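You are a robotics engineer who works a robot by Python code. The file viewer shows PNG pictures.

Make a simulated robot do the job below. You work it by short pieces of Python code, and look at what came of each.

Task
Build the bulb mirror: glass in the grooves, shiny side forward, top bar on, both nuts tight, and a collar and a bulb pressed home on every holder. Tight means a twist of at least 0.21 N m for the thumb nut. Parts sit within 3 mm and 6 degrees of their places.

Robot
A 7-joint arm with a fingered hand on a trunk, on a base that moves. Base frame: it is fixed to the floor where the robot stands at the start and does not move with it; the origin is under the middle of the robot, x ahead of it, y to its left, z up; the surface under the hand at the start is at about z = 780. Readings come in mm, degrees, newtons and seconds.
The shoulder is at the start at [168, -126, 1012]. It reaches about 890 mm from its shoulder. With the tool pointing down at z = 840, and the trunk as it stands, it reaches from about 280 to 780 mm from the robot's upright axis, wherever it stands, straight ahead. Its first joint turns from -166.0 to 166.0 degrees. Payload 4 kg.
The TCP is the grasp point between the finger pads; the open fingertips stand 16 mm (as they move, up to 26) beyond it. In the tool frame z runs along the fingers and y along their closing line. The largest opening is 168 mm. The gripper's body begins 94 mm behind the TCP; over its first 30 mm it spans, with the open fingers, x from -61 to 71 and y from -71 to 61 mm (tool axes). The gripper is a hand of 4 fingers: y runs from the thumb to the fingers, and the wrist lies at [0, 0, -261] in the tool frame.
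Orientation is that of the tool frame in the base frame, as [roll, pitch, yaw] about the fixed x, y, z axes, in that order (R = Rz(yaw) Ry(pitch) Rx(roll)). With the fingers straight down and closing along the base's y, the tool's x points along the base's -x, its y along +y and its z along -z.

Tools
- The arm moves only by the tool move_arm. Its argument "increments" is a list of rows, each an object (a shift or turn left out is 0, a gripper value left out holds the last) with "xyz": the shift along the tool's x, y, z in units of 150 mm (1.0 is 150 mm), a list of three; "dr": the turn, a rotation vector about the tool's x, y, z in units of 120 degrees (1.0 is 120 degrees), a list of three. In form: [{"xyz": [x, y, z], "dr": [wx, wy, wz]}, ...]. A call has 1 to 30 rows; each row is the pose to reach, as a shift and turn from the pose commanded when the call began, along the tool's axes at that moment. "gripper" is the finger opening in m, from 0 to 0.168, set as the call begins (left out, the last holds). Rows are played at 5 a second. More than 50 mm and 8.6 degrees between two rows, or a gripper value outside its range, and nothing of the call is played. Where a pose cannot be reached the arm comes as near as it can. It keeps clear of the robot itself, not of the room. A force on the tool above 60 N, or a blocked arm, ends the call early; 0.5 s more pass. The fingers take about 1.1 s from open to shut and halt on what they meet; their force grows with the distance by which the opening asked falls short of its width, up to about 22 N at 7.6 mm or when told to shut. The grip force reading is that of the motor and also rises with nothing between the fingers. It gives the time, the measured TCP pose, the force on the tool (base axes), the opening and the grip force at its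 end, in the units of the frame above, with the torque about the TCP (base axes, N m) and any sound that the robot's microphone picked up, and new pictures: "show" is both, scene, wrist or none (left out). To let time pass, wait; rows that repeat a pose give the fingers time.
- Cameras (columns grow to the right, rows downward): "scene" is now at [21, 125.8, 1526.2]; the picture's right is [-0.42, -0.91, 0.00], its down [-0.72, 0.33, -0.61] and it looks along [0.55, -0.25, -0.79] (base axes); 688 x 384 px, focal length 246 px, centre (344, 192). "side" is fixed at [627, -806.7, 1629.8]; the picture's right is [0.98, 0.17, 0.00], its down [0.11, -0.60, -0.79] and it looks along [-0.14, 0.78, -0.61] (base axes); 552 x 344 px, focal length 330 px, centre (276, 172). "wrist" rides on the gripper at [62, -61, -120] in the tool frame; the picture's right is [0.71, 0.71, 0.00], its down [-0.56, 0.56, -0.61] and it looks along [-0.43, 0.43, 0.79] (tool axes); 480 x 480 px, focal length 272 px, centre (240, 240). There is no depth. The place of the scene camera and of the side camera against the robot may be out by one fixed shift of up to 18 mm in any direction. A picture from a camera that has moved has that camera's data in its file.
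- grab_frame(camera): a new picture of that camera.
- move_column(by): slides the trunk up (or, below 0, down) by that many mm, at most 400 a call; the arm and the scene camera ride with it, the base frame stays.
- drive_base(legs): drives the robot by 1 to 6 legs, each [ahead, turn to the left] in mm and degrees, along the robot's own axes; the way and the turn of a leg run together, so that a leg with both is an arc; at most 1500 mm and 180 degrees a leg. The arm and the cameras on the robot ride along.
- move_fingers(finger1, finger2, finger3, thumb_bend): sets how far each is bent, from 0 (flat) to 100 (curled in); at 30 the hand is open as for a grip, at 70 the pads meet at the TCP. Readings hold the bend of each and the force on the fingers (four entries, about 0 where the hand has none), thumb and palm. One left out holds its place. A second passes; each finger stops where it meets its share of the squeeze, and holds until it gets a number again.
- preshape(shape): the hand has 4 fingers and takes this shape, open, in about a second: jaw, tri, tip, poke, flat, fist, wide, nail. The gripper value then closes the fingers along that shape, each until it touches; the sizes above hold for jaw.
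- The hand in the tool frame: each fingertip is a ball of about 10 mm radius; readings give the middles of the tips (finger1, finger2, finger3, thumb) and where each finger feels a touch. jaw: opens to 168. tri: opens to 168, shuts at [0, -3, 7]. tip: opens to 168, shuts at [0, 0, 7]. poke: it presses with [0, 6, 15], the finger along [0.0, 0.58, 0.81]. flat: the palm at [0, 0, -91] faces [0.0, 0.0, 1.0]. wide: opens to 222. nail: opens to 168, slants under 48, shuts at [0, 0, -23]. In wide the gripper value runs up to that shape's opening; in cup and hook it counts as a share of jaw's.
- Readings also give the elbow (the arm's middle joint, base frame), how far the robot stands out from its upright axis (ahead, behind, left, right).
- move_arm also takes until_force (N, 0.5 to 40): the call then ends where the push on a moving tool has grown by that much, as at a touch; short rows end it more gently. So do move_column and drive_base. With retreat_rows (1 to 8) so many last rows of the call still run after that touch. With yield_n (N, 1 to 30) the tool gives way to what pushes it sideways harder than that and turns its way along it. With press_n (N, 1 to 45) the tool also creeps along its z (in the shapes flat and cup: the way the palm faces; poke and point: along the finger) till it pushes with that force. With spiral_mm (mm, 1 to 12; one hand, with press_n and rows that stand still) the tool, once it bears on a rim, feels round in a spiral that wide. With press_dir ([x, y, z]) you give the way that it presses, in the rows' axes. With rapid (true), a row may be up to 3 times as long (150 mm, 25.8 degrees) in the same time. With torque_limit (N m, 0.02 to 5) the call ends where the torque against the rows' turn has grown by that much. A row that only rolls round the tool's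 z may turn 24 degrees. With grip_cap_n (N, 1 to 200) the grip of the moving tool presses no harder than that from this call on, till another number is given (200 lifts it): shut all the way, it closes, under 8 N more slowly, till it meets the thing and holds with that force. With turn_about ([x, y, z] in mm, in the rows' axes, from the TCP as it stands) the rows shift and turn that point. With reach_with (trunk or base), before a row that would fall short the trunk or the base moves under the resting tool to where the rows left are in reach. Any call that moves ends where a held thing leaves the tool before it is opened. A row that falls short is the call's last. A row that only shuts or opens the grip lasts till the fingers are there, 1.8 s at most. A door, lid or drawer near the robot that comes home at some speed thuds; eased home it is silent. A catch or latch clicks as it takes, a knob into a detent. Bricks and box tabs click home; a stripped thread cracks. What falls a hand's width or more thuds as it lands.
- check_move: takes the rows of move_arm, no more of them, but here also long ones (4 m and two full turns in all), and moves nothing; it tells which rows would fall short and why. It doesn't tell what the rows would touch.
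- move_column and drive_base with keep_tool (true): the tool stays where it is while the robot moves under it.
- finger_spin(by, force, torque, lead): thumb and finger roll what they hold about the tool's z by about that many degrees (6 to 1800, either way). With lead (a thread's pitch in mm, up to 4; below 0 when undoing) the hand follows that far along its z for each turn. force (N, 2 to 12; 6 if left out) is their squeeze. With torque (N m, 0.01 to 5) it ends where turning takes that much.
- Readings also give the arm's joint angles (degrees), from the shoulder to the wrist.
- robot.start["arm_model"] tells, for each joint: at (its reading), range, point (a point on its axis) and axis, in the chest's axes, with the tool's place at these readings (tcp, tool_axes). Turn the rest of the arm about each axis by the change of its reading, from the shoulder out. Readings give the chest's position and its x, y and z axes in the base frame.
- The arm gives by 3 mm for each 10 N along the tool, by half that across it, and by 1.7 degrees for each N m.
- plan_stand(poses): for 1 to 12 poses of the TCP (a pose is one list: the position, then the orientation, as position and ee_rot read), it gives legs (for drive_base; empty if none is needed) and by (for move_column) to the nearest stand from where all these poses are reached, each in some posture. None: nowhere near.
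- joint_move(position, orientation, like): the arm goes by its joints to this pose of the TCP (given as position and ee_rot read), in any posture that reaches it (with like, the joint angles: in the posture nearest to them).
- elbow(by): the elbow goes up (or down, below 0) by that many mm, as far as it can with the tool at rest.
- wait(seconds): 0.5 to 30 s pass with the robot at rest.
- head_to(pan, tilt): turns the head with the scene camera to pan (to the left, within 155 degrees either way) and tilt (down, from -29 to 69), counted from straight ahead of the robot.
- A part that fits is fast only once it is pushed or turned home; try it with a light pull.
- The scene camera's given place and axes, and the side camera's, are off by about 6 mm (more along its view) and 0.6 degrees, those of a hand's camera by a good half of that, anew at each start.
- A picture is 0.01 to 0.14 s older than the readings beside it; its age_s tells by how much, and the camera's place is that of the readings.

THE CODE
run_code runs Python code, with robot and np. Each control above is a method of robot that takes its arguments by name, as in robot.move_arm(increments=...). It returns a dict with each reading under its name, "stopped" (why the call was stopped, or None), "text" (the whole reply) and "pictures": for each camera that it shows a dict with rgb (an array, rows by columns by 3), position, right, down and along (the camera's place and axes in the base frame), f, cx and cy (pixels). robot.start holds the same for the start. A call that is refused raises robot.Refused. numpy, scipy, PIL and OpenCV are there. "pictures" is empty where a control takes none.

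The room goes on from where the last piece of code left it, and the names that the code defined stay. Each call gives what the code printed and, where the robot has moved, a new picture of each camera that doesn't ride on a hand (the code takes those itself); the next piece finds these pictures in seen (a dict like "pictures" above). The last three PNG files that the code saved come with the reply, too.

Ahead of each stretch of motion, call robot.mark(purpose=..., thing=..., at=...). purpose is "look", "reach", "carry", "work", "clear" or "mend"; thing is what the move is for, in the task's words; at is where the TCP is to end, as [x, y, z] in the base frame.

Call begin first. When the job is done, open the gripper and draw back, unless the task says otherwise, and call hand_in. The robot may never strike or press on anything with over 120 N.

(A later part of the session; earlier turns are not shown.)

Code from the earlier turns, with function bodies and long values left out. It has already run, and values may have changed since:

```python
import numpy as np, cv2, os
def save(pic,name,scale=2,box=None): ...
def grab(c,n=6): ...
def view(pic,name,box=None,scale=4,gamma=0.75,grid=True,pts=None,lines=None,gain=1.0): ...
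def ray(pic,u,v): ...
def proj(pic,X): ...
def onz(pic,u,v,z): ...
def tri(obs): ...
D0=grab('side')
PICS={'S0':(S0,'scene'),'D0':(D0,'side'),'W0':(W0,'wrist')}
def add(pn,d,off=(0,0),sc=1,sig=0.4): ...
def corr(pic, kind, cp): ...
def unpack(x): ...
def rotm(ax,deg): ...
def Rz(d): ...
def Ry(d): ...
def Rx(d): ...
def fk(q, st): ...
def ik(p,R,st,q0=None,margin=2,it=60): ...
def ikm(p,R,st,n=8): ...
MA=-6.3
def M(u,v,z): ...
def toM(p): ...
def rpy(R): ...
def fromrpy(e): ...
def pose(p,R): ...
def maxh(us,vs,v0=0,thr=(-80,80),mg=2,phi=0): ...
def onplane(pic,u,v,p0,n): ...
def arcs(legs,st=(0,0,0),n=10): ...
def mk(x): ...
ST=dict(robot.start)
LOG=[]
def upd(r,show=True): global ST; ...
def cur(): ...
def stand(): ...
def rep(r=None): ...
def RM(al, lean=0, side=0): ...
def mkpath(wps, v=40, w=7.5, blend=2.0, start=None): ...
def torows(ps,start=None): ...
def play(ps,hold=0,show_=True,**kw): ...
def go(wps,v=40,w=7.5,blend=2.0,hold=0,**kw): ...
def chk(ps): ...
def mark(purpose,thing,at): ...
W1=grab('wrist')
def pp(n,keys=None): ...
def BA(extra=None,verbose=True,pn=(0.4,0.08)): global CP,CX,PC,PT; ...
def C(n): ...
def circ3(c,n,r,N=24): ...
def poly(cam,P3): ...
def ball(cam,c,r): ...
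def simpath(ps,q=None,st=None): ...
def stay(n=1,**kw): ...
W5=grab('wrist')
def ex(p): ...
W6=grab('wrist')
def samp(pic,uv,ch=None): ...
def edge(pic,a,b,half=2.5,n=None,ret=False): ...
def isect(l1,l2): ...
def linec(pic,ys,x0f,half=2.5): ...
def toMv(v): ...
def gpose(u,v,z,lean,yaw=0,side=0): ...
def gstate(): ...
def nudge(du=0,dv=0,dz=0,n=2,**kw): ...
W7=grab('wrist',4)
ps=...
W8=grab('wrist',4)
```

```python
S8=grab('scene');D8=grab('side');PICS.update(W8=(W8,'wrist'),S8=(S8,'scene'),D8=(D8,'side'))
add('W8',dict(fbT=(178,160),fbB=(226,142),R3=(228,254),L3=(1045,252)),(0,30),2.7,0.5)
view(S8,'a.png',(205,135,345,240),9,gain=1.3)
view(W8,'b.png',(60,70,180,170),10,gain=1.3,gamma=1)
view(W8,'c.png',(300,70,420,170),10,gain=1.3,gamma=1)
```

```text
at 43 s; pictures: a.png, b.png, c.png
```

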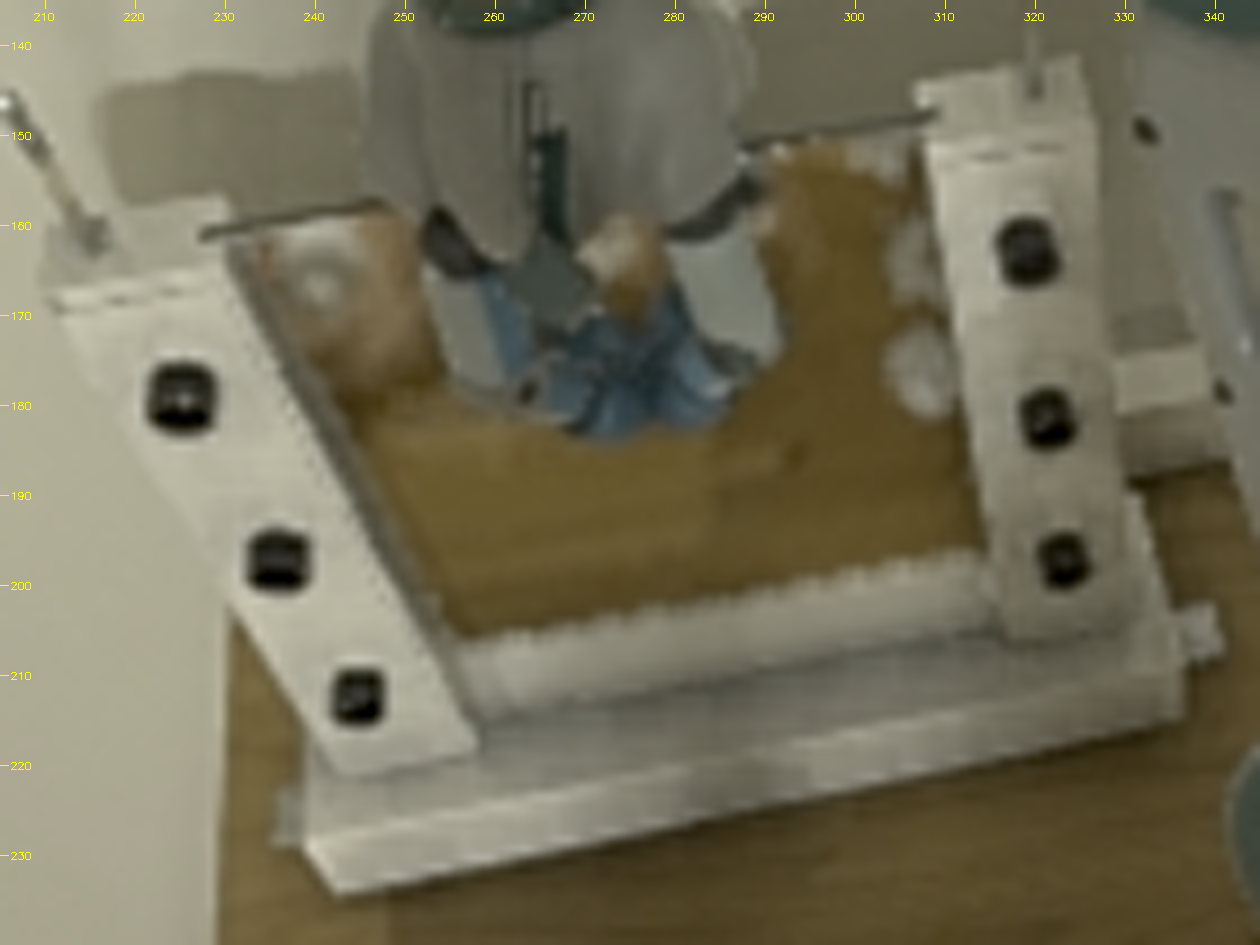

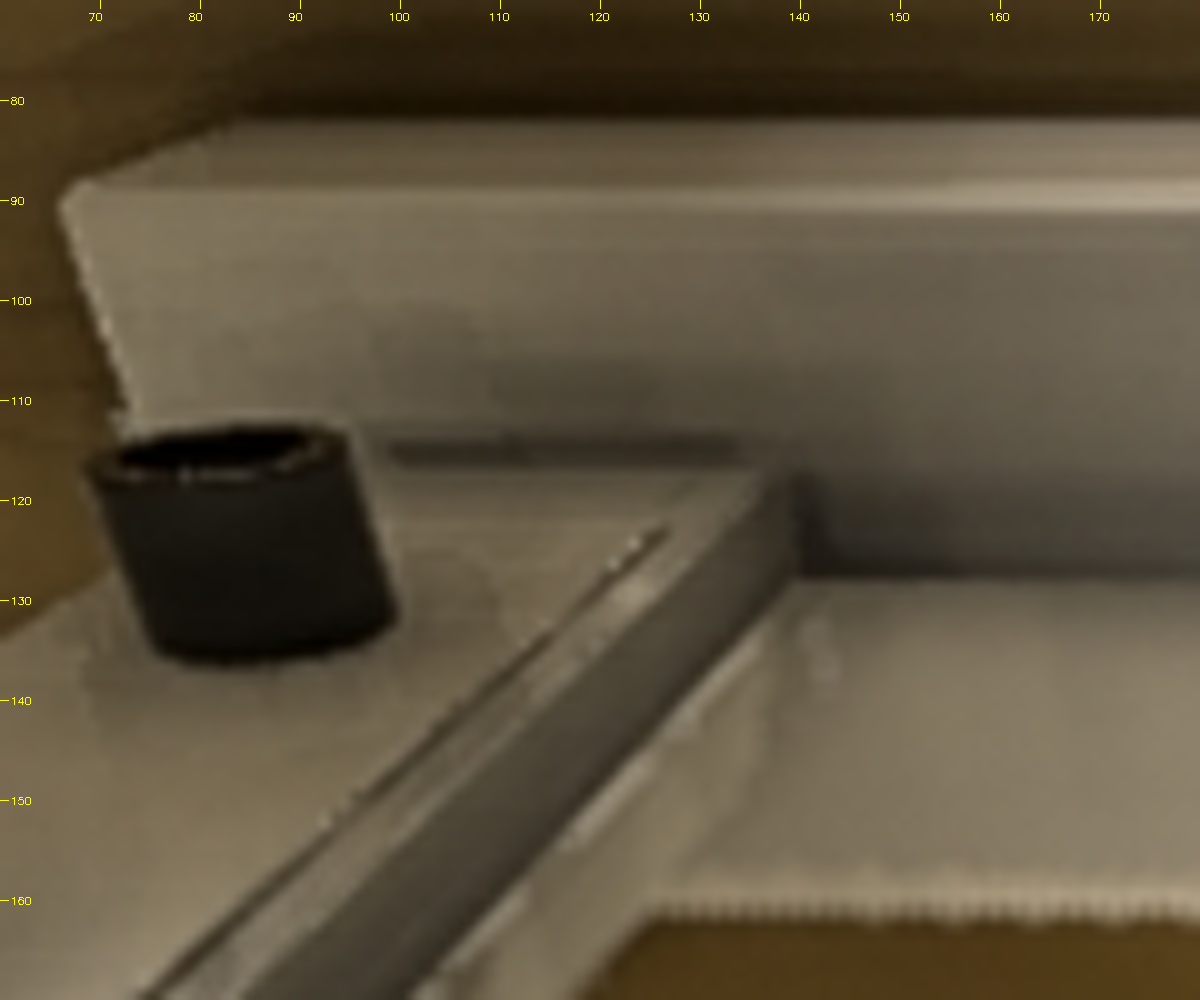

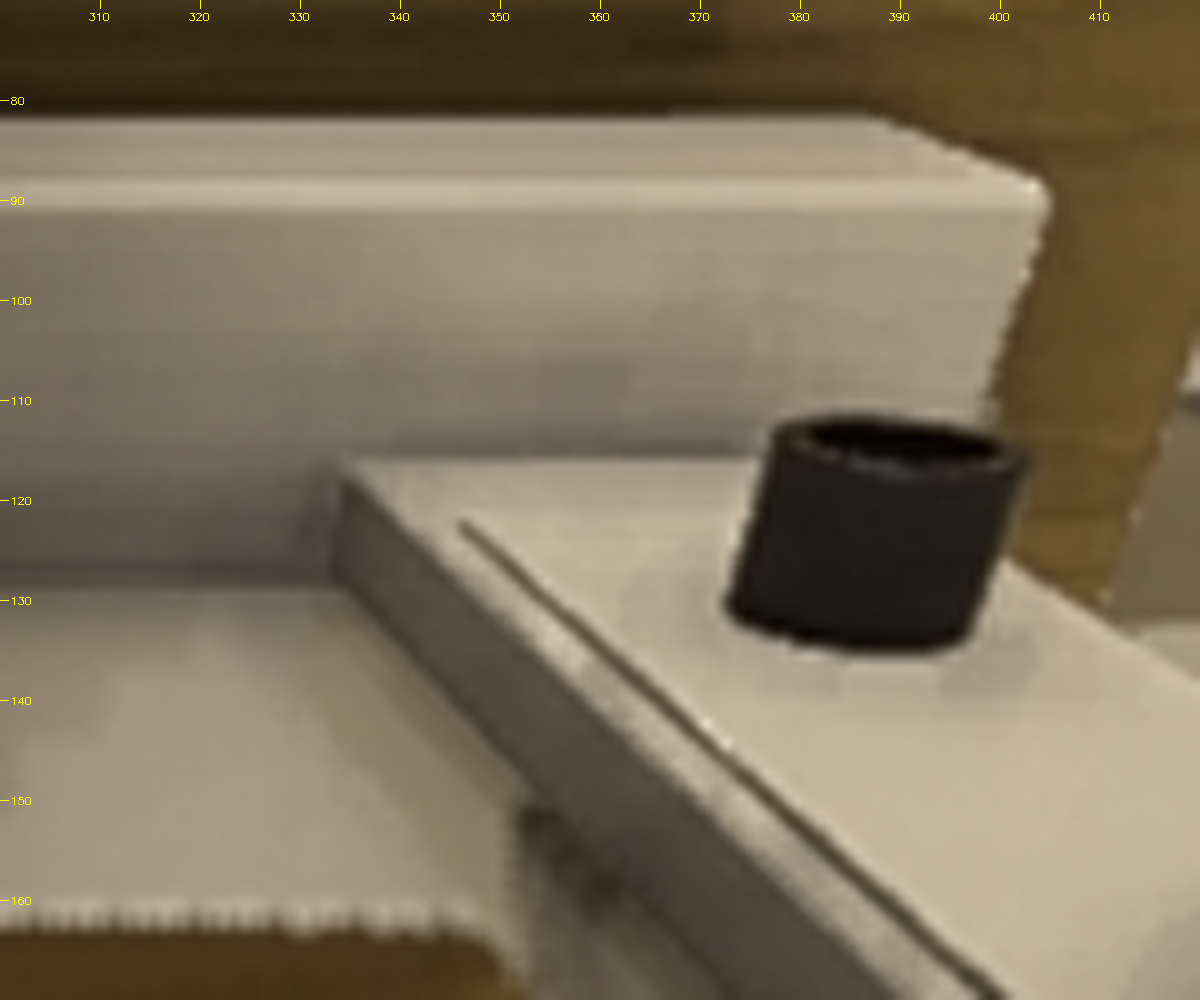

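```python
BA(ex)
for k in sorted(PT):
    if k[0] not in 'bcg': print(k,toM(PT[k]))
for nm,ys in [('W5',(66.8,75.3,77.2)),('W6',(63.8,71.5,73.2))]:
    c=C(nm); Wp=PICS[nm][0]
    es=[edge(Wp,(375,y),(400,y),1.0) for y in ys]; print(es)
    a=toM(onz(c,*es[0][0],0)); b=toM(onplane(c,*es[1][0],M(a[0],0,0),Rz(MA)[:,0])); print('skirt',a,b,'wall',toM(onz(c,*es[2][0],b[2])))
e=edge(W5,(20,149),(100,149),1.5); print('table back',[toM(onz(C('W5'),*x,782)) for x in e])
e=edge(W6,(20,143),(90,143),1.5); print('table back',[toM(onz(C('W6'),*x,782)) for x in e])
view(W1,'a.png',(95,80,255,260),7,gamma=0.8)
view(D8,'b.png',(290,30,410,190),7.5,gamma=0.7)
view(S8,'c.png',(210,20,430,270),5,gamma=0.7)
```

```text
{'scene': (array([-1.34, -0.51, -2.02]), array([ 0.19, -0.08,  0.15])), 'side': (array([-0.16,  2.68,  3.16]), array([-0.23,  0.17,  0.1 ])), 'wrist': (array([ 0.45,  0.23, -0.95]), array([-0.09,  0.3 ,  0.07])), 'shift': array([ 1.56,  3.01, -8.22])}
rms 0.3338480214241311
L1 [ -27.2  127.1 1041.5]
L2 [-27.2 127.1 961.5]
L3 [-27.2 127.1 881.4]
R1 [ -27.2 -123.4 1041.5]
R2 [ -27.1 -123.4  961.5]
R3 [ -27.1 -123.4  881.4]
TL [ 77.5 -50.7 803.3]
TR [  77.9 -142.2  803.3]
fbB [ -42.5 -161.7  782.2]
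fbT [ -42.6 -162.   820.4]
hL [ 99.6  38.8 825.1]
hR [  99.5 -231.4  825.1]
nA [-177.8  -87.2  794.5]
nB [  11.4 -287.5  794.5]
pLof [ -17.7  151.5 1082.5]
pRif [ -17.9  -97.6 1082. ]
pRof [ -18.  -147.9 1082.5]
sL [  -2.8  137.6 1137.3]
sLb [  -2.8  137.6 1082.5]
sR [  -2.6 -132.8 1137.3]
sRb [  -2.6 -132.8 1082.5]
[(array([375. ,  67.8]), array([400. ,  67.5])), (array([375. ,  75.2]), array([400. ,  75.1])), (array([375. ,  77.2]), array([400. ,  77.2]))]
skirt [134.9 605.    0. ] [134.9 559.1 125.9] wall [142.  561.6 125.9]
[(array([375. ,  64.8]), array([400. ,  64.8])), (array([375. ,  72.2]), array([400. ,  72.1])), (array([375. ,  72.2]), array([400. ,  72.2]))]
skirt [131.1 588.4   0. ] [131.1 536.8 141.3] wall [131.1 536.8 141.3]
table back [array([ 141.7, -501.4,  782. ]), array([ 140.7, -317.3,  782. ])]
table back [array([ 140.1, -488.9,  782. ]), array([ 140.6, -332.3,  782. ])]
at 43 s; pictures: a.png, b.png, c.png
```

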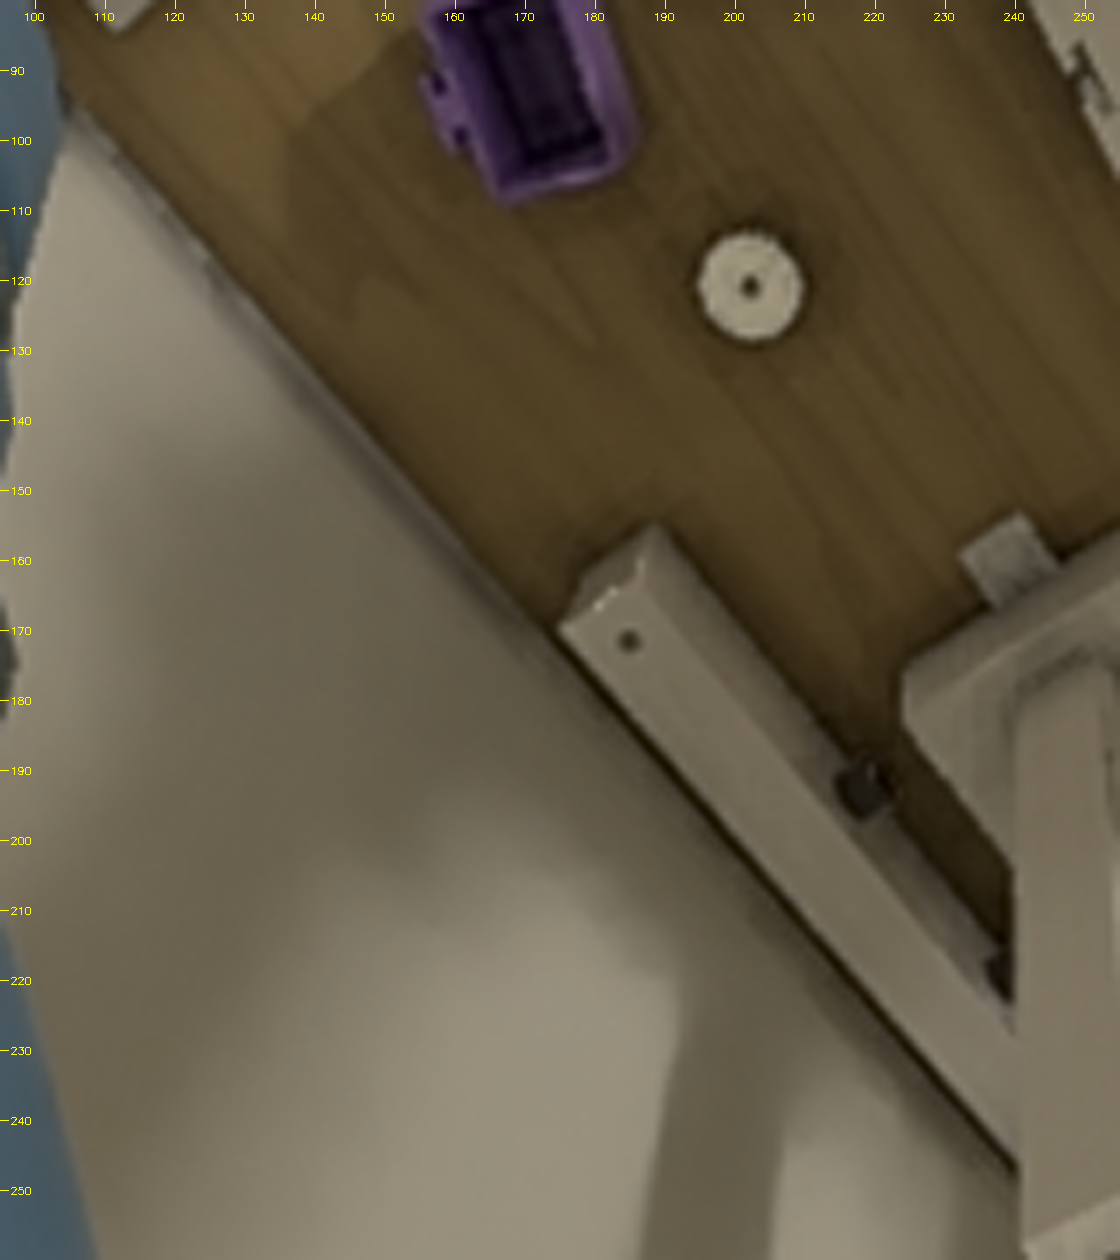

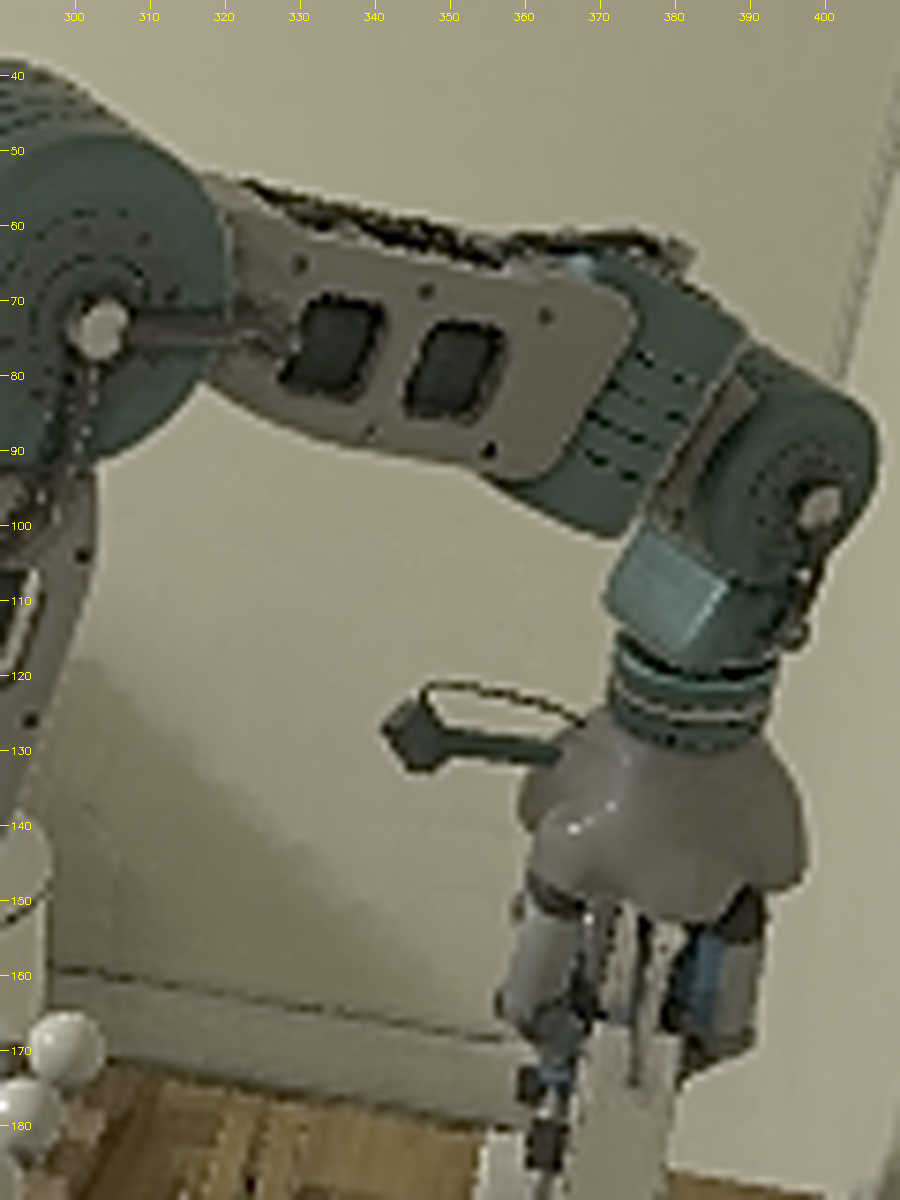

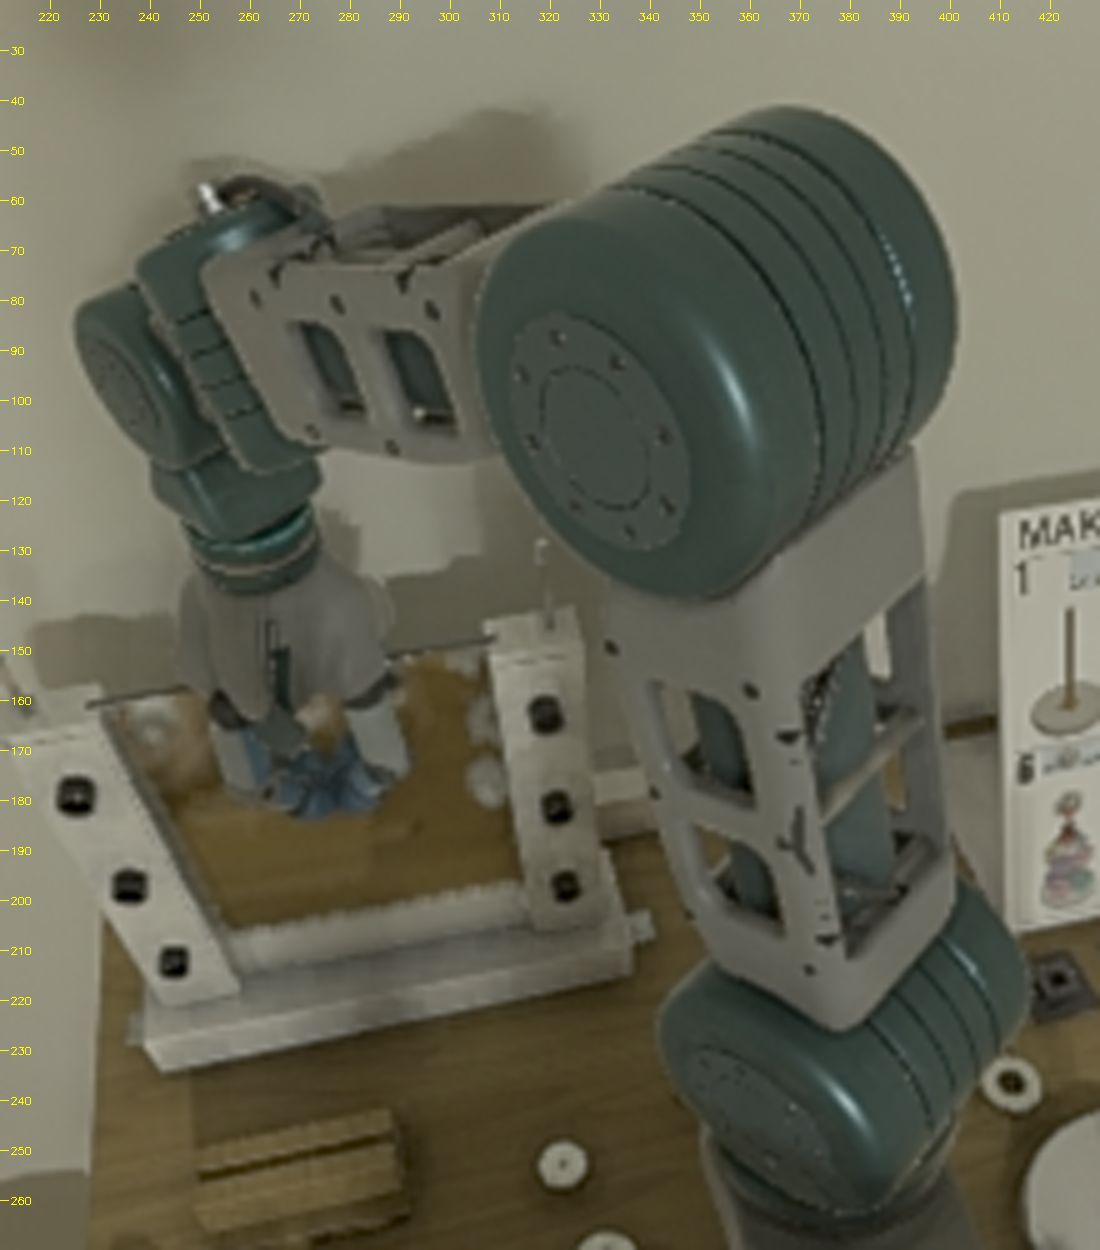

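```python
nu=Rz(MA)[:,0]
for uv in [(205+692/8,65+175/8)]:
    X=onplane(C('S0'),*uv,M(146,0,0),nu); print(toM(X),proj(C('S1'),X),proj(C('W1'),X),proj(C('D0'),X))
for uv in [(195+940/9,120+105/9),(195+1077/9,120+95/9),(195+185/9,120+230/9),(195+338/9,120+207/9)]:
    X=onplane(C('S1'),*uv,M(146,0,0),nu); print(toM(X),proj(C('S0'),X),proj(C('W1'),X),proj(C('D0'),X),proj(C('W0'),X))
view(W1,'a.png',(160,200,300,360),7.5,gamma=1.3,gain=1.5)
view(D0,'b.png',(380,20,520,300),4.5,gamma=1.3,gain=1.4)
```

```text
[ 146.   -88.9 1021.7] [299.9 131.7] [199.4 285.3] [426.8 191.9]
[ 146.   -87.6 1022.2] [291.1  86.8] [199.8 285.9] [426.8 191.4] [106.2 335. ]
[ 146.  -136.9 1017.4] [304.   85.8] [183.2 268.7] [427.6 204.6] [ 87.1 322.6]
[ 146.   173.5 1018.1] [220.2 100.1] [268.  345.7] [421.1 143.1] [190.9 377.2]
[ 146.   122.7 1017.9] [234.7  97.6] [257.  335.7] [421.9 151.3] [177.  369.9]
at 43 s; pictures: a.png, b.png
```

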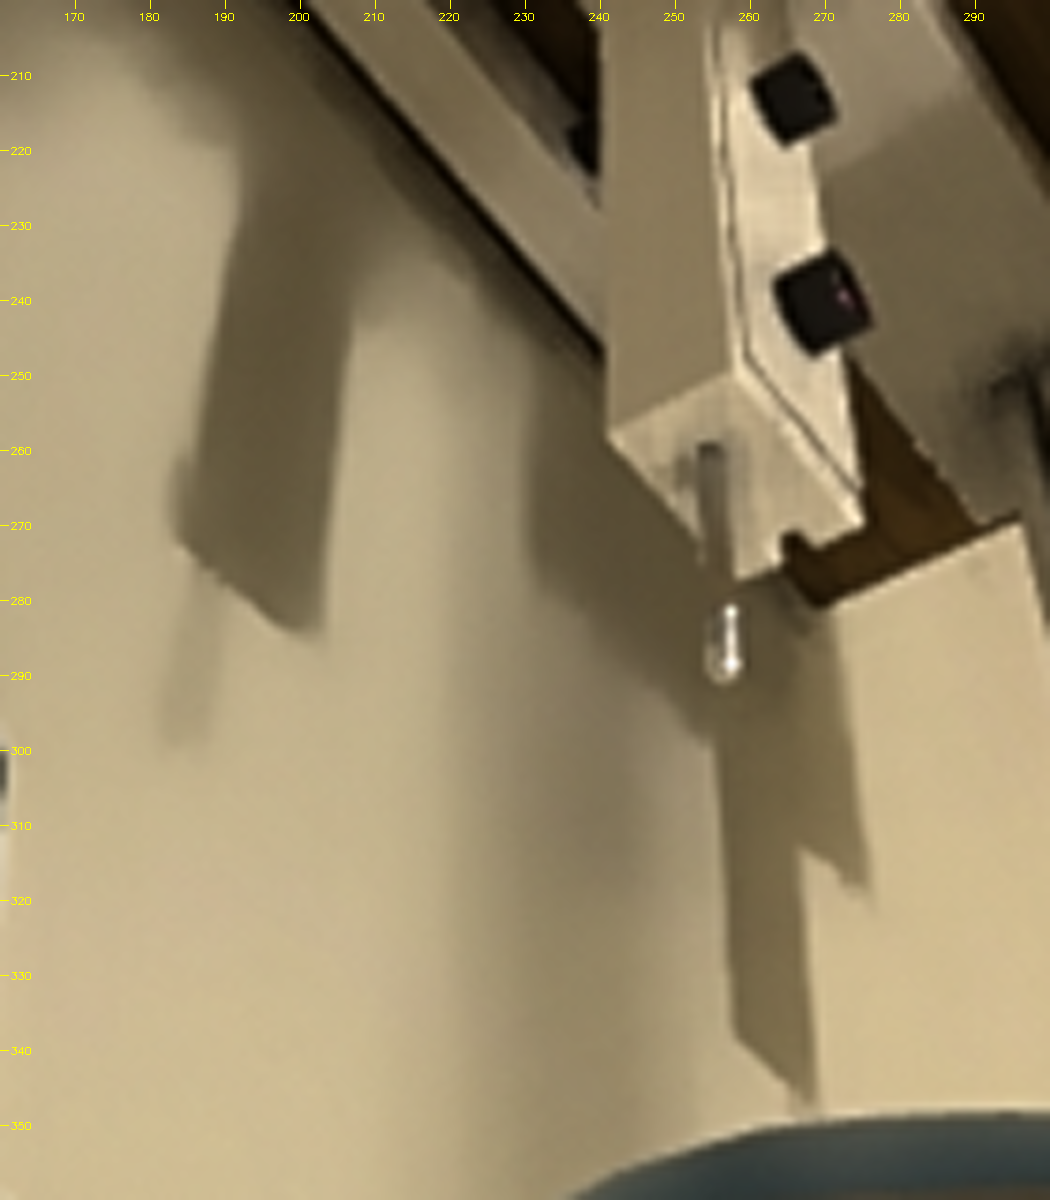

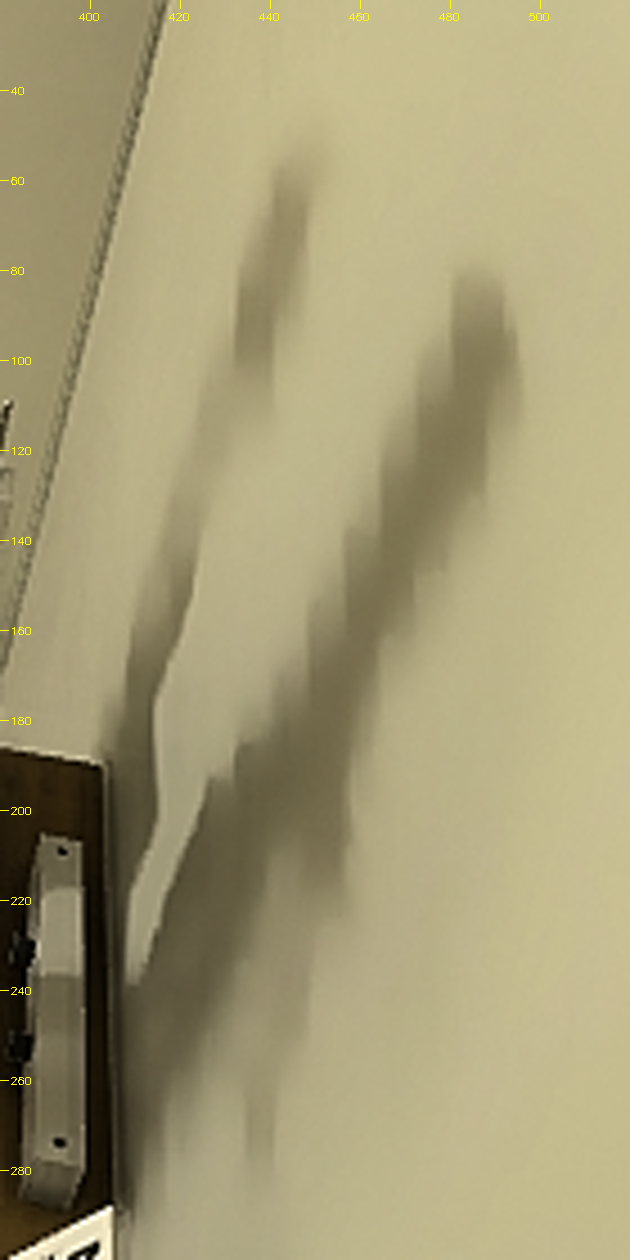

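```python
l1=[l for l in LOG if abs(l['clock']-5.9)<0.2][0]; p1=np.array(l1['position']);R1=fromrpy(l1['ee_rot']); d1=C('D0')
for nm,uv,yo in [('knL',(237,213),-11),('knR',(990,243),-11),('capL',(150,400),0),('capR',(1017,440),0),('rootL',(398,35),0),('outerR',(1043,240),0),('tipend',(1020,498),0),('capRo',(1080,430),0),('capRi',(958,420),0)]:
    X=onplane(d1,280+uv[0]/9,100+uv[1]/9,p1+R1[:,1]*yo,R1[:,1]); print(nm,R1.T@(X-p1))
l1=[l for l in LOG if abs(l['clock']-10.4)<0.2][0]; p1=np.array(l1['position']);R1=fromrpy(l1['ee_rot'])
for nm,uv,vo in [('knLo',(242,435),-45),('knRo',(491,470),-45),('capLo',(275,515),-28),('capRo',(445,530),-28),('capLi',(325,520),-28),('capRi',(392,540),-28),('bodyL',(288,280),0),('bodyR',(503,300),0),('rootL',(310,345),-30),('rootR',(452,352),-30)]:
    X=onplane(d1,270+uv[0]/6,40+uv[1]/6,p1+Rz(MA)[:,1]*vo,Rz(MA)[:,1]); print(nm,toMv(X-p1))
l1=[l for l in LOG if abs(l['clock']-24.7)<0.2][0]; p1=np.array(l1['position']);R1=fromrpy(l1['ee_rot'])
for nm,uv,vo in [('knLo',(224,300),-35),('knRo',(517,298),-35),('capLo',(287,393),-12),('capRo',(446,395),-12),('bodyL',(233,60),0),('bodyR',(553,80),0)]:
    X=onplane(d1,320+uv[0]/7,30+uv[1]/7,p1+Rz(MA)[:,1]*vo,Rz(MA)[:,1]); print(nm,Ry(6)@toMv(X-p1))
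```

```text
knL [ 75.8 -11.  -53.9]
knR [-77.  -11.  -54.4]
capL [92.2 -0.  -0.1]
capR [-96.   -0.   -0.3]
rootL [ 45.6  -0.  -90. ]
outerR [-90.8  -0.  -49.6]
tipend [-99.8  -0.   14.7]
capRo [-108.6   -0.    -3.6]
capRi [-82.5  -0.   -4.7]
knLo [-60.2 -45.   48. ]
knRo [ 62.5 -45.   46.9]
capLo [-42.9 -28.   -4. ]
capRo [ 44.1 -28.    1.1]
capLi [-16.9 -28.   -2.8]
capRi [ 18.3 -28.   -8.9]
bodyL [-50.3  -0.  111.9]
bodyR [ 54.3  -0.  114.2]
rootL [-32.5 -30.   93.1]
rootR [ 35.4 -30.   98.3]
knLo [-49.3 -35.   43.7]
knRo [ 49.6 -35.   44.5]
capLo [-27.1 -12.   -0.1]
capRo [ 29.4 -12.   -0.1]
bodyL [-52.2  -0.  116.6]
bodyR [ 54.5  -0.  107.2]
at 43 s; pictures: none, as the robot has not moved
```

```python
TAU,SIG=9,4
RB=RM(180,TAU,SIG)
rb=59
back=[np.array([0,rb,7.]),np.array([-rb,0,7.])]
off=np.mean([toMv(RB@b) for b in back],0); print(off)
gp=np.array([125.7-off[0],-191,811]); print('grip',gp)
for t in [(28,0,7),(0,rb,7),(-rb,0,7),(0,-28,7)]: print(gp+toMv(RB@np.array(t)))
p,R=cur()
ps=mkpath([(M(-3,1.5,1120),R,28),(M(10,-30,1180),RM(180,3,1)),(M(62,-175,1175),RB),(M(gp[0]-9,-193,1100),RB),(M(gp[0]-5,-191,900),RB),(M(gp[0]-3,-191,858),RB,15)],v=35,blend=2.5)
print(len(ps)); chk(ps); sp=simpath(ps)
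for (p_,R_),q in list(zip(ps,sp))[::2]:
    pts=fk(q[:7],stand())[2]; print(toM(p_),q,'sh',toM(pts[2])[:2],'J5',toM(pts[4]),'J6',toM(pts[5]))
for z in (1175,1111): print(ikm(M(-17,-93,z),RB,stand(),4))
```

```text
[42.3  0.5 -0.4]
grip [  83.4 -191.   811. ]
[  64.7 -170.8  802.4]
[ 125.2 -148.9  813.5]
[ 126.2 -232.1  807.8]
[  65.2 -210.3  799.6]
24
would fall short: row 20, 21, 22, 23, 24 (row 20: joint 4, 5 at its end (1 is at the shoulder); short by 30.0 mm and 0.0 degrees; another posture of the arm reaches the last pose; with reach_with the robot looks for a place from which the rows are in reach)
fingertips at the last pose, as now bent (base frame): [[836.0, -145.0, 851.0], [853.0, -147.0, 854.0], [852.0, -164.0, 853.0], [834.0, -163.0, 851.0]]
[  -2.4    1.4 1004.8] [ 12.5 -37.4   8.1 107.9  -0.2  63.4  -8.7   0. ] sh [-284.1 -204.5] J5 [ -58.9  -40.7 1298.3] J6 [  -4.6   -0.8 1265.6]
[  -2.6    1.4 1047.5] [ 11.7 -36.4   5.4 102.4  -0.4  71.5  -8.8   0. ] sh [-284.1 -202.3] J5 [ -62.5  -42.8 1331.2] J6 [  -4.9   -0.8 1308.2]
[  -2.2   -0.2 1103.6] [ 10.5 -34.5   3.6  93.4  -0.5  82.2  -9.4   0. ] sh [-284.1 -198.8] J5 [ -65.6  -45.7 1373.5] J6 [  -5.1   -2.5 1364.4]
[   6.8  -22.8 1159.2] [  7.  -23.5   1.2  85.  -10.3  91.3  -7.2   0.1] sh [-284.5 -188.8] J5 [ -62.5  -72.8 1415. ] J6 [  -3.5  -26.9 1419.8]
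[  26.9  -77.  1178.4] [ 15.3 -27.1   0.   82.7  -3.6  91.9 -18.7   0.1] sh [-284.5 -212.7] J5 [ -62.2 -119.  1428.6] J6 [   4.4  -85.8 1438.1]
[  50.3 -142.2 1175.3] [ 43.4 -56.1   8.2  73.9   8.1  89.6 -29.5   0.1] sh [-309.7 -289.2] J5 [ -55.8 -177.1 1423.2] J6 [  15.7 -157.1 1433.4]
[  67.5 -182.7 1140.2] [ 79.5 -90.6  32.4  46.3  11.2  91.5 -34.3   0.1] sh [-389.  -354.8] J5 [ -45.3 -214.4 1382.8] J6 [  27.  -200.7 1397.2]
[  74.7 -192.2 1072.5] [  97.3 -107.2   51.5   27.3   19.2   91.5  -43.4    0.1] sh [-438.9 -366.1] J5 [ -39.6 -212.1 1315.7] J6 [  34.  -210.3 1329.5]
[  76.3 -192.  1002.7] [ 106.4 -115.9   67.6   11.2   24.2   91.4  -48.9    0. ] sh [-465.4 -365.7] J5 [ -37.9 -204.9 1246.5] J6 [  35.7 -210.1 1259.7]
[  77.7 -191.3  933.4] [  89.3 -105.9   78.1    3.    83.    89.3 -100.7    3.3] sh [-416.1 -362.9] J5 [  -2.2 -145.5 1190.8] J6 [  40.3 -207.2 1192.2]
[  79.2 -191.   884.4] [  83.6 -101.    82.9    3.    83.    88.6  -99.8   21. ] sh [-400.2 -358.8] J5 [  15.5 -133.1 1151.5] J6 [  59.  -194.2 1152.2]
[  80.2 -191.   861.3] [ 80.4 -98.1  85.2   3.   83.   88.2 -99.4  29.6] sh [-391.4 -355.8] J5 [  24.5 -127.1 1132.6] J6 [  68.3 -187.9 1132.9]
(array([ 24.4, -50.5, -10. ,  94.2,  30.4,  85.6, -38.6]), np.float64(0.09047734398825362))
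(array([ 66.9, -95.1,  11.6,  82.8,  10.7,  75.9, -16.6]), np.float64(0.09729164290894231))
at 43 s; pictures: scene, side
```

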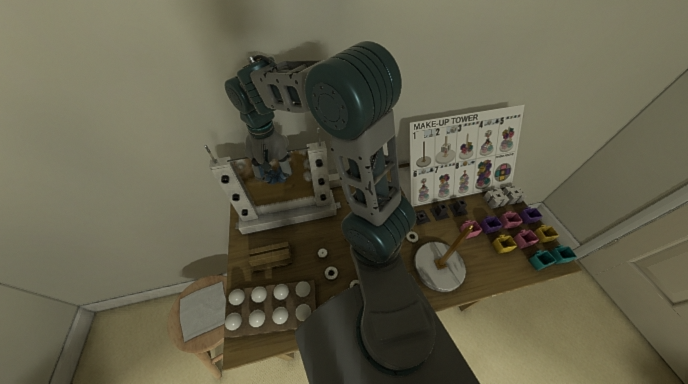

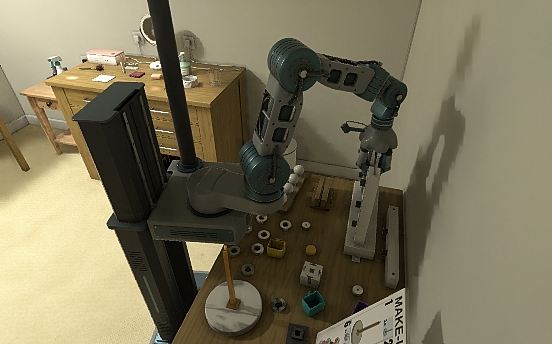

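```python
TAU,SIG=9,3.5
RB=RM(180,TAU,SIG)
wps=[(M(-3,1.5,1120),R,28),(M(10,-30,1180),RM(180,2,1)),(M(62,-178,1175),RM(180,4,0.4)),(M(gp[0]-14,-197,1090),RM(180,5,0.5)),(M(gp[0]-9,-195,980),RM(180,8,2)),(M(gp[0]-5,-191,900),RB),(M(gp[0]-3,-191,858),RB,15)]
ps=mkpath(wps,v=35,blend=2.5)
print(len(ps)); chk(ps); sp=simpath(ps+[(M(*gp),RB)])
for (p_,R_),q in list(zip(ps+[(M(*gp),RB)],sp))[::2]:
    pts=fk(q[:7],stand())[2]; print(toM(p_),q,'sh',toM(pts[2])[:2],'J5',toM(pts[4]),'J6',toM(pts[5]))
```

```text
25
every row is in reach
fingertips at the last pose, as now bent (base frame): [[836.0, -145.0, 851.0], [853.0, -147.0, 854.0], [852.0, -164.0, 853.0], [834.0, -163.0, 851.0]]
[  -2.4    1.4 1004.4] [ 12.5 -37.4   8.1 107.9  -0.2  63.3  -8.7   0.1] sh [-284.1 -204.6] J5 [ -59.   -40.7 1298. ] J6 [  -4.7   -0.9 1265.1]
[  -2.6    1.4 1044.3] [ 11.8 -36.5   5.6 102.8  -0.3  70.9  -8.8   0. ] sh [-284.1 -202.5] J5 [ -62.3  -42.7 1328.8] J6 [  -4.8   -0.8 1305.1]
[  -2.5    0.5 1098.3] [ 10.6 -34.6   3.8  94.2  -0.7  81.3  -9.1   0. ] sh [-284.1 -199.1] J5 [ -65.2  -45.1 1369.5] J6 [  -5.    -1.7 1359.1]
[   4.8  -17.7 1153.3] [ 10.7 -31.5   3.1  84.1  -1.5  91.3 -11.6   0.1] sh [-284.  -199.4] J5 [ -63.7  -62.4 1410.3] J6 [  -1.2  -21.2 1414. ]
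[  22.7  -66.3 1178.5] [ 15.  -28.7   2.9  79.2  -3.2  95.3 -17.    0.1] sh [-284.4 -211.7] J5 [ -54.1 -104.9 1428.7] J6 [  11.4  -70.  1439. ]
[  45.  -129.5 1176.6] [ 21.5 -26.5   3.6  78.8  -5.1  94.2 -23.8   0.1] sh [-286.8 -230.5] J5 [ -39.5 -159.  1427.1] J6 [  29.7 -132.1 1437. ]
[  62.1 -177.7 1154.7] [ 15.2  -8.    2.1  85.1  -7.9  88.6 -33.3   0.1] sh [-284.5 -212.3] J5 [ -30.1 -195.  1411.2] J6 [  43.2 -179.8 1414.8]
[  68.7 -193.8 1093.9] [ 15.1  -6.4   1.3  98.2  -1.6  75.4 -41.1   0. ] sh [-284.5 -212.2] J5 [ -28.3 -201.7 1365.9] J6 [  45.5 -196.6 1353.6]
[  72.3 -195.9 1027. ] [ 16.   -6.6   2.8 110.1  -2.4  60.3 -41.3   0. ] sh [-284.7 -214.7] J5 [ -27.1 -207.1 1315.1] J6 [  41.8 -202.  1286. ]
[  75.4 -193.9  959.8] [ 16.5  -6.7   7.9 118.6  -3.2  45.3 -41.5   0. ] sh [-284.8 -216.1] J5 [ -21.8 -210.2 1262.2] J6 [  38.3 -204.7 1217.8]
[  78.3 -191.4  901.6] [ 16.8  -6.6  15.4 122.5  -3.8  33.1 -42.    0. ] sh [-284.9 -216.9] J5 [ -12.  -212.4 1214.3] J6 [  38.1 -206.6 1158.9]
[  79.9 -191.   869.3] [ 16.8  -6.6  20.7 123.2  -3.8  27.  -42.4   0. ] sh [-284.9 -216.9] J5 [  -4.8 -212.5 1186.8] J6 [  39.2 -206.9 1126.4]
[  80.4 -191.   858. ] [ 16.8  -6.6  22.7 123.2  -3.7  25.  -42.5   0. ] sh [-284.9 -216.9] J5 [  -2.1 -212.3 1177. ] J6 [  39.7 -206.9 1115.1]
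at 43 s; pictures: scene, side
```

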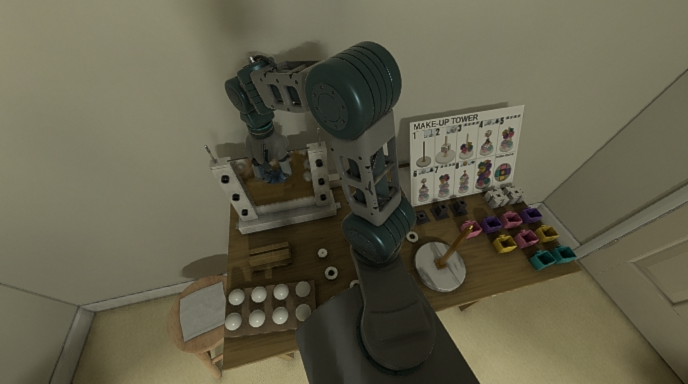

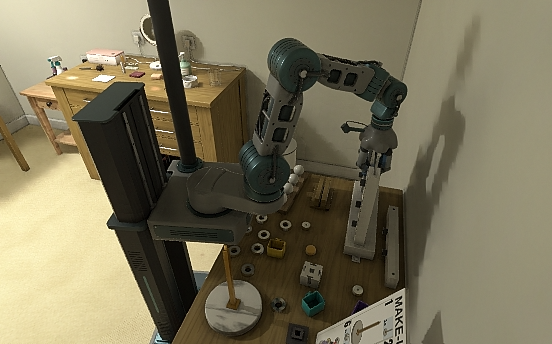

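```python
mark('clear','glass',M(-3,1.5,1120))
r=upd(robot.move_fingers(finger1=61,finger2=46.5,finger3=46.5,thumb_bend=61)); print(r['fingertips'],r['bend'])
p,R=cur()
wps=[(M(-3,1.5,1120),R,28),(M(10,-30,1180),RM(180,2,1)),(M(62,-178,1175),RM(180,4,0.4)),(M(gp[0]-14,-197,1090),RM(180,5,0.5)),(M(gp[0]-10,-195,985),RM(180,8,2)),(M(gp[0]-8,-193,935),RB,25)]
ps=mkpath(wps,v=35,blend=2.5)
mark('reach','top bar',M(*gp))
r=play(ps)
pts=fk(ST['joint angles'],stand())[2]; print('sh',toM(pts[2])[:2],'J5',toM(pts[4]),'J6',toM(pts[5]))
W9=grab('wrist'); PICS['W9']=(W9,'wrist'); view(W9,'a.png',None,2.6,pts=pp('W9'),gain=1.2)
D9=grab('side'); view(D9,'b.png',(330,90,450,300),6,gamma=0.7)
```

```text
t 44.3 M [ -2.8   2.  996.4] rpy [179.3, 0.0, 128.5] F [0.3, -0.2, 0.1] T [0.02, -0.03, 0.03] w 24.9 gf 0.1 stop None
   q [12.7, -37.6, 8.5, 109.0, -0.3, 61.8, -8.6] chest [254.7, -109.1, 1103.7] ff [0.0, 0.1, 0.0, 0.1, 0.0, 0.0]
   extra {'mean force': [0.03, -0.3, -1.04]}
[[27.6, 0.2, 6.2], [-0.4, 33.4, 7.1], [-33.4, 0.2, 6.8], [0.3, -28.0, 7.0]] [61.0, 59.0, 59.0, 61.0]
t 49.4 M [  78.6 -194.2  937. ] rpy [171.2, 4.1, 129.0] F [0.5, -0.1, -0.5] T [0.01, 0.0, -0.04] w 25.0 gf 0.1 stop None
   q [17.9, -7.3, 10.3, 121.0, -4.2, 39.4, -42.1] chest [255.4, -108.6, 1104.0] ff [0.0, 0.0, 0.1, 0.0, 0.1, 0.0]
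   extra {"joints allow a turn about the tool's z of": [230.0, -140.0]}
sh [-284.7 -218.6] J5 [ -19.8 -216.2 1243.1] J6 [  36.4 -210.3 1193.8]
at 49 s; pictures: scene, side, a.png, b.png
```

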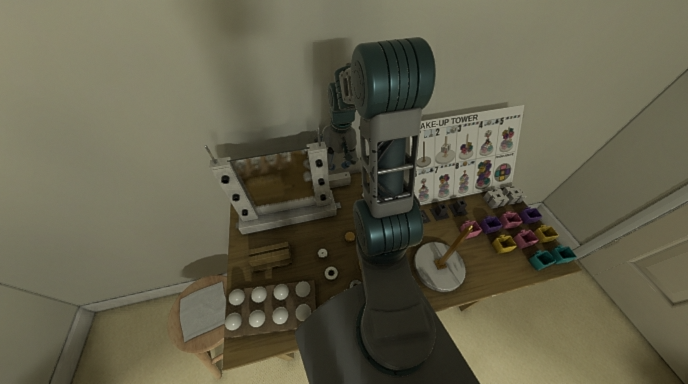

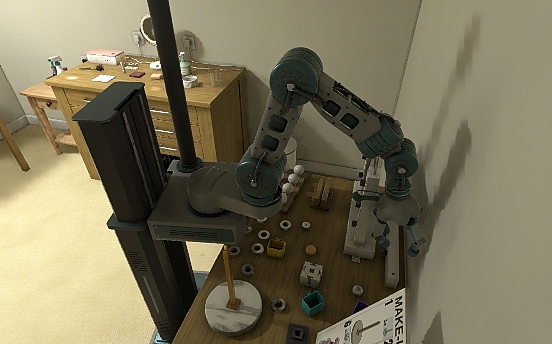

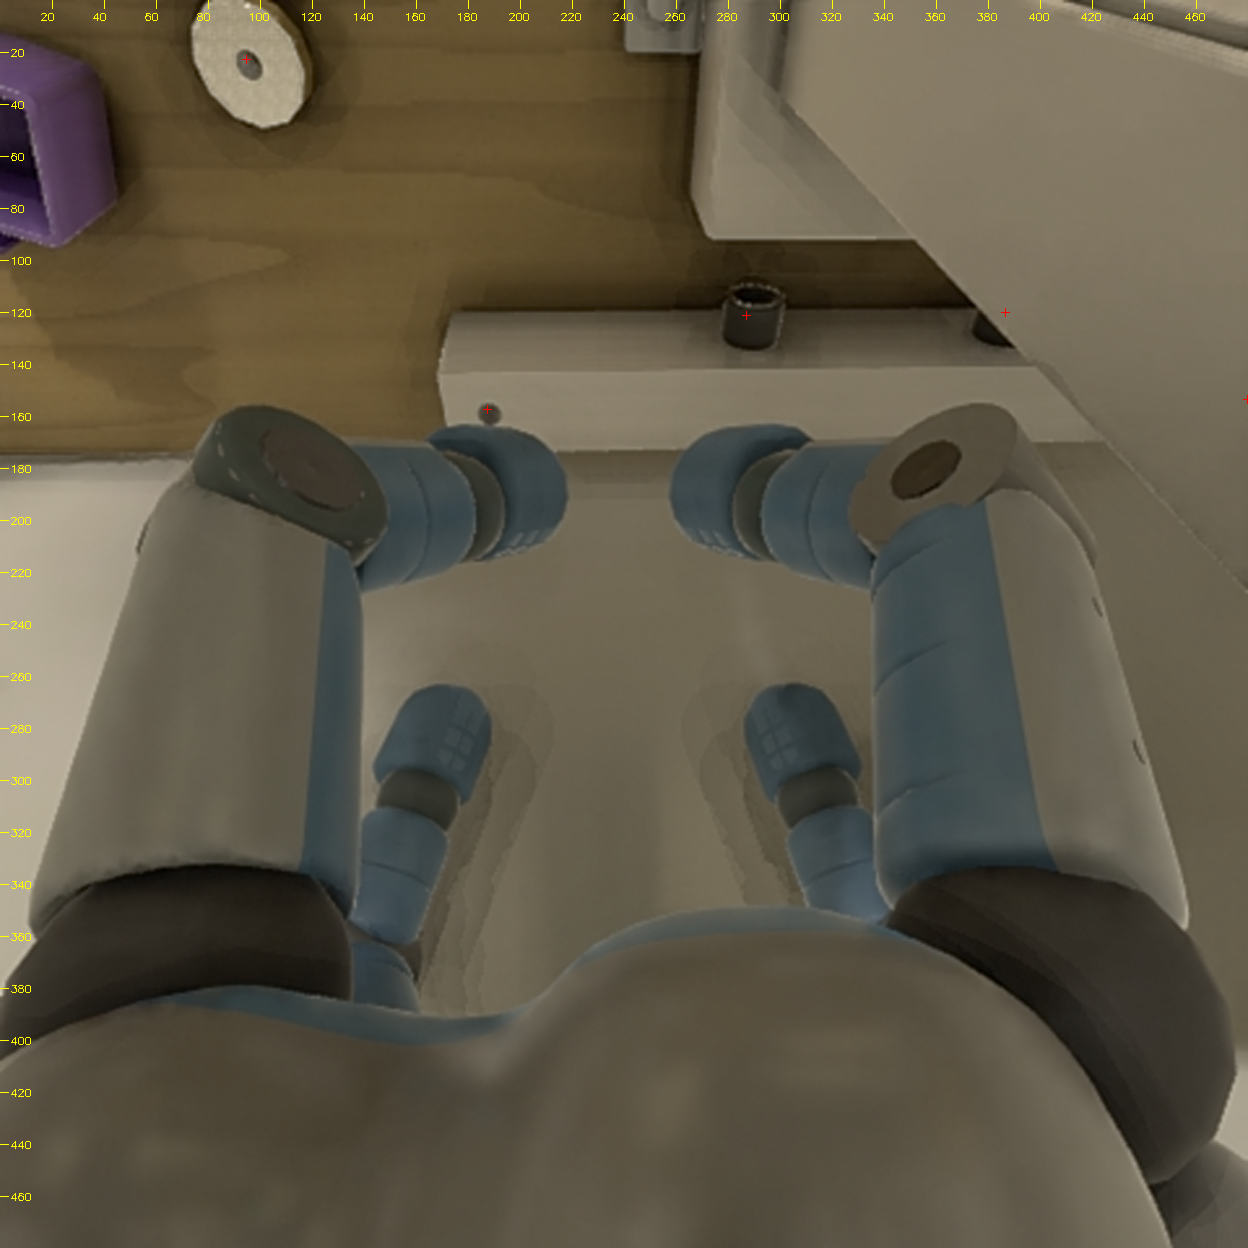

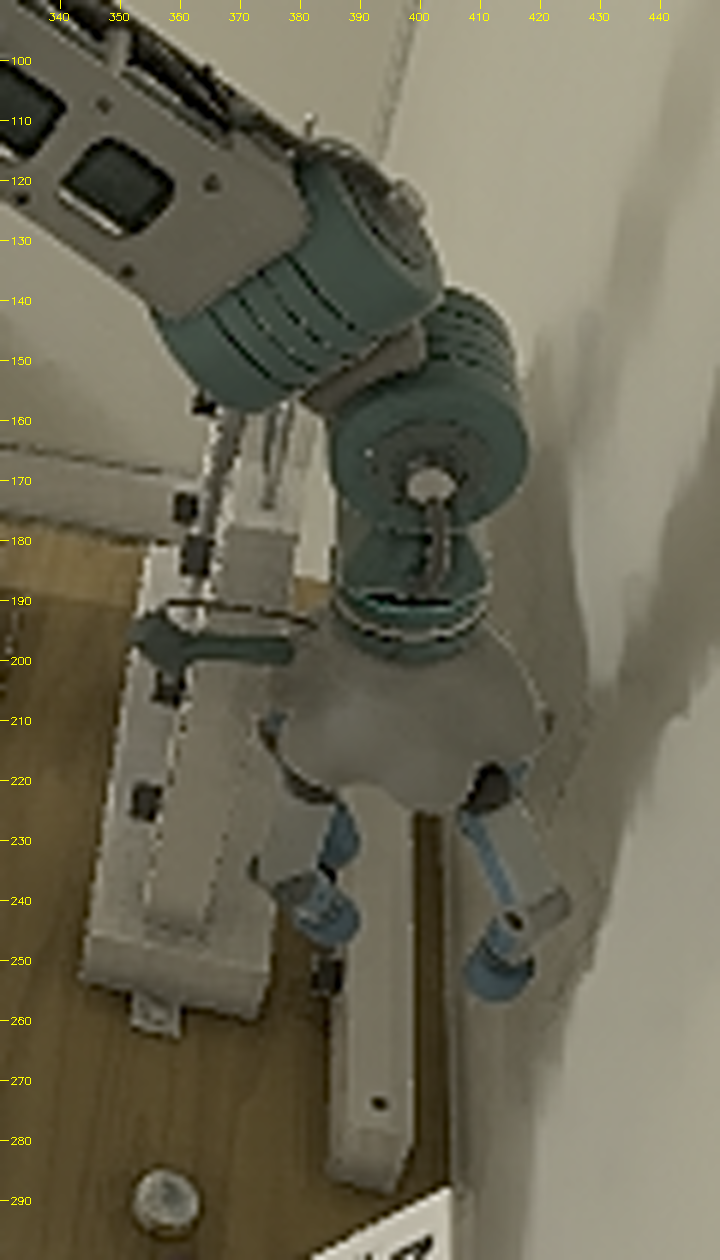

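```python
print(ST['fingertips'],ST['bend'])
view(W9,'a.png',(160,95,320,195),8,gain=1.5,gamma=1)
view(W9,'b.png',(50,0,150,70),10,gain=1.3,gamma=1)
```

```text
[[27.6, 0.2, 6.2], [0.0, 59.4, 6.6], [-59.9, 0.2, 6.8], [0.3, -28.0, 7.0]] [61.0, 46.0, 46.0, 61.0]
at 49 s; pictures: a.png, b.png
```

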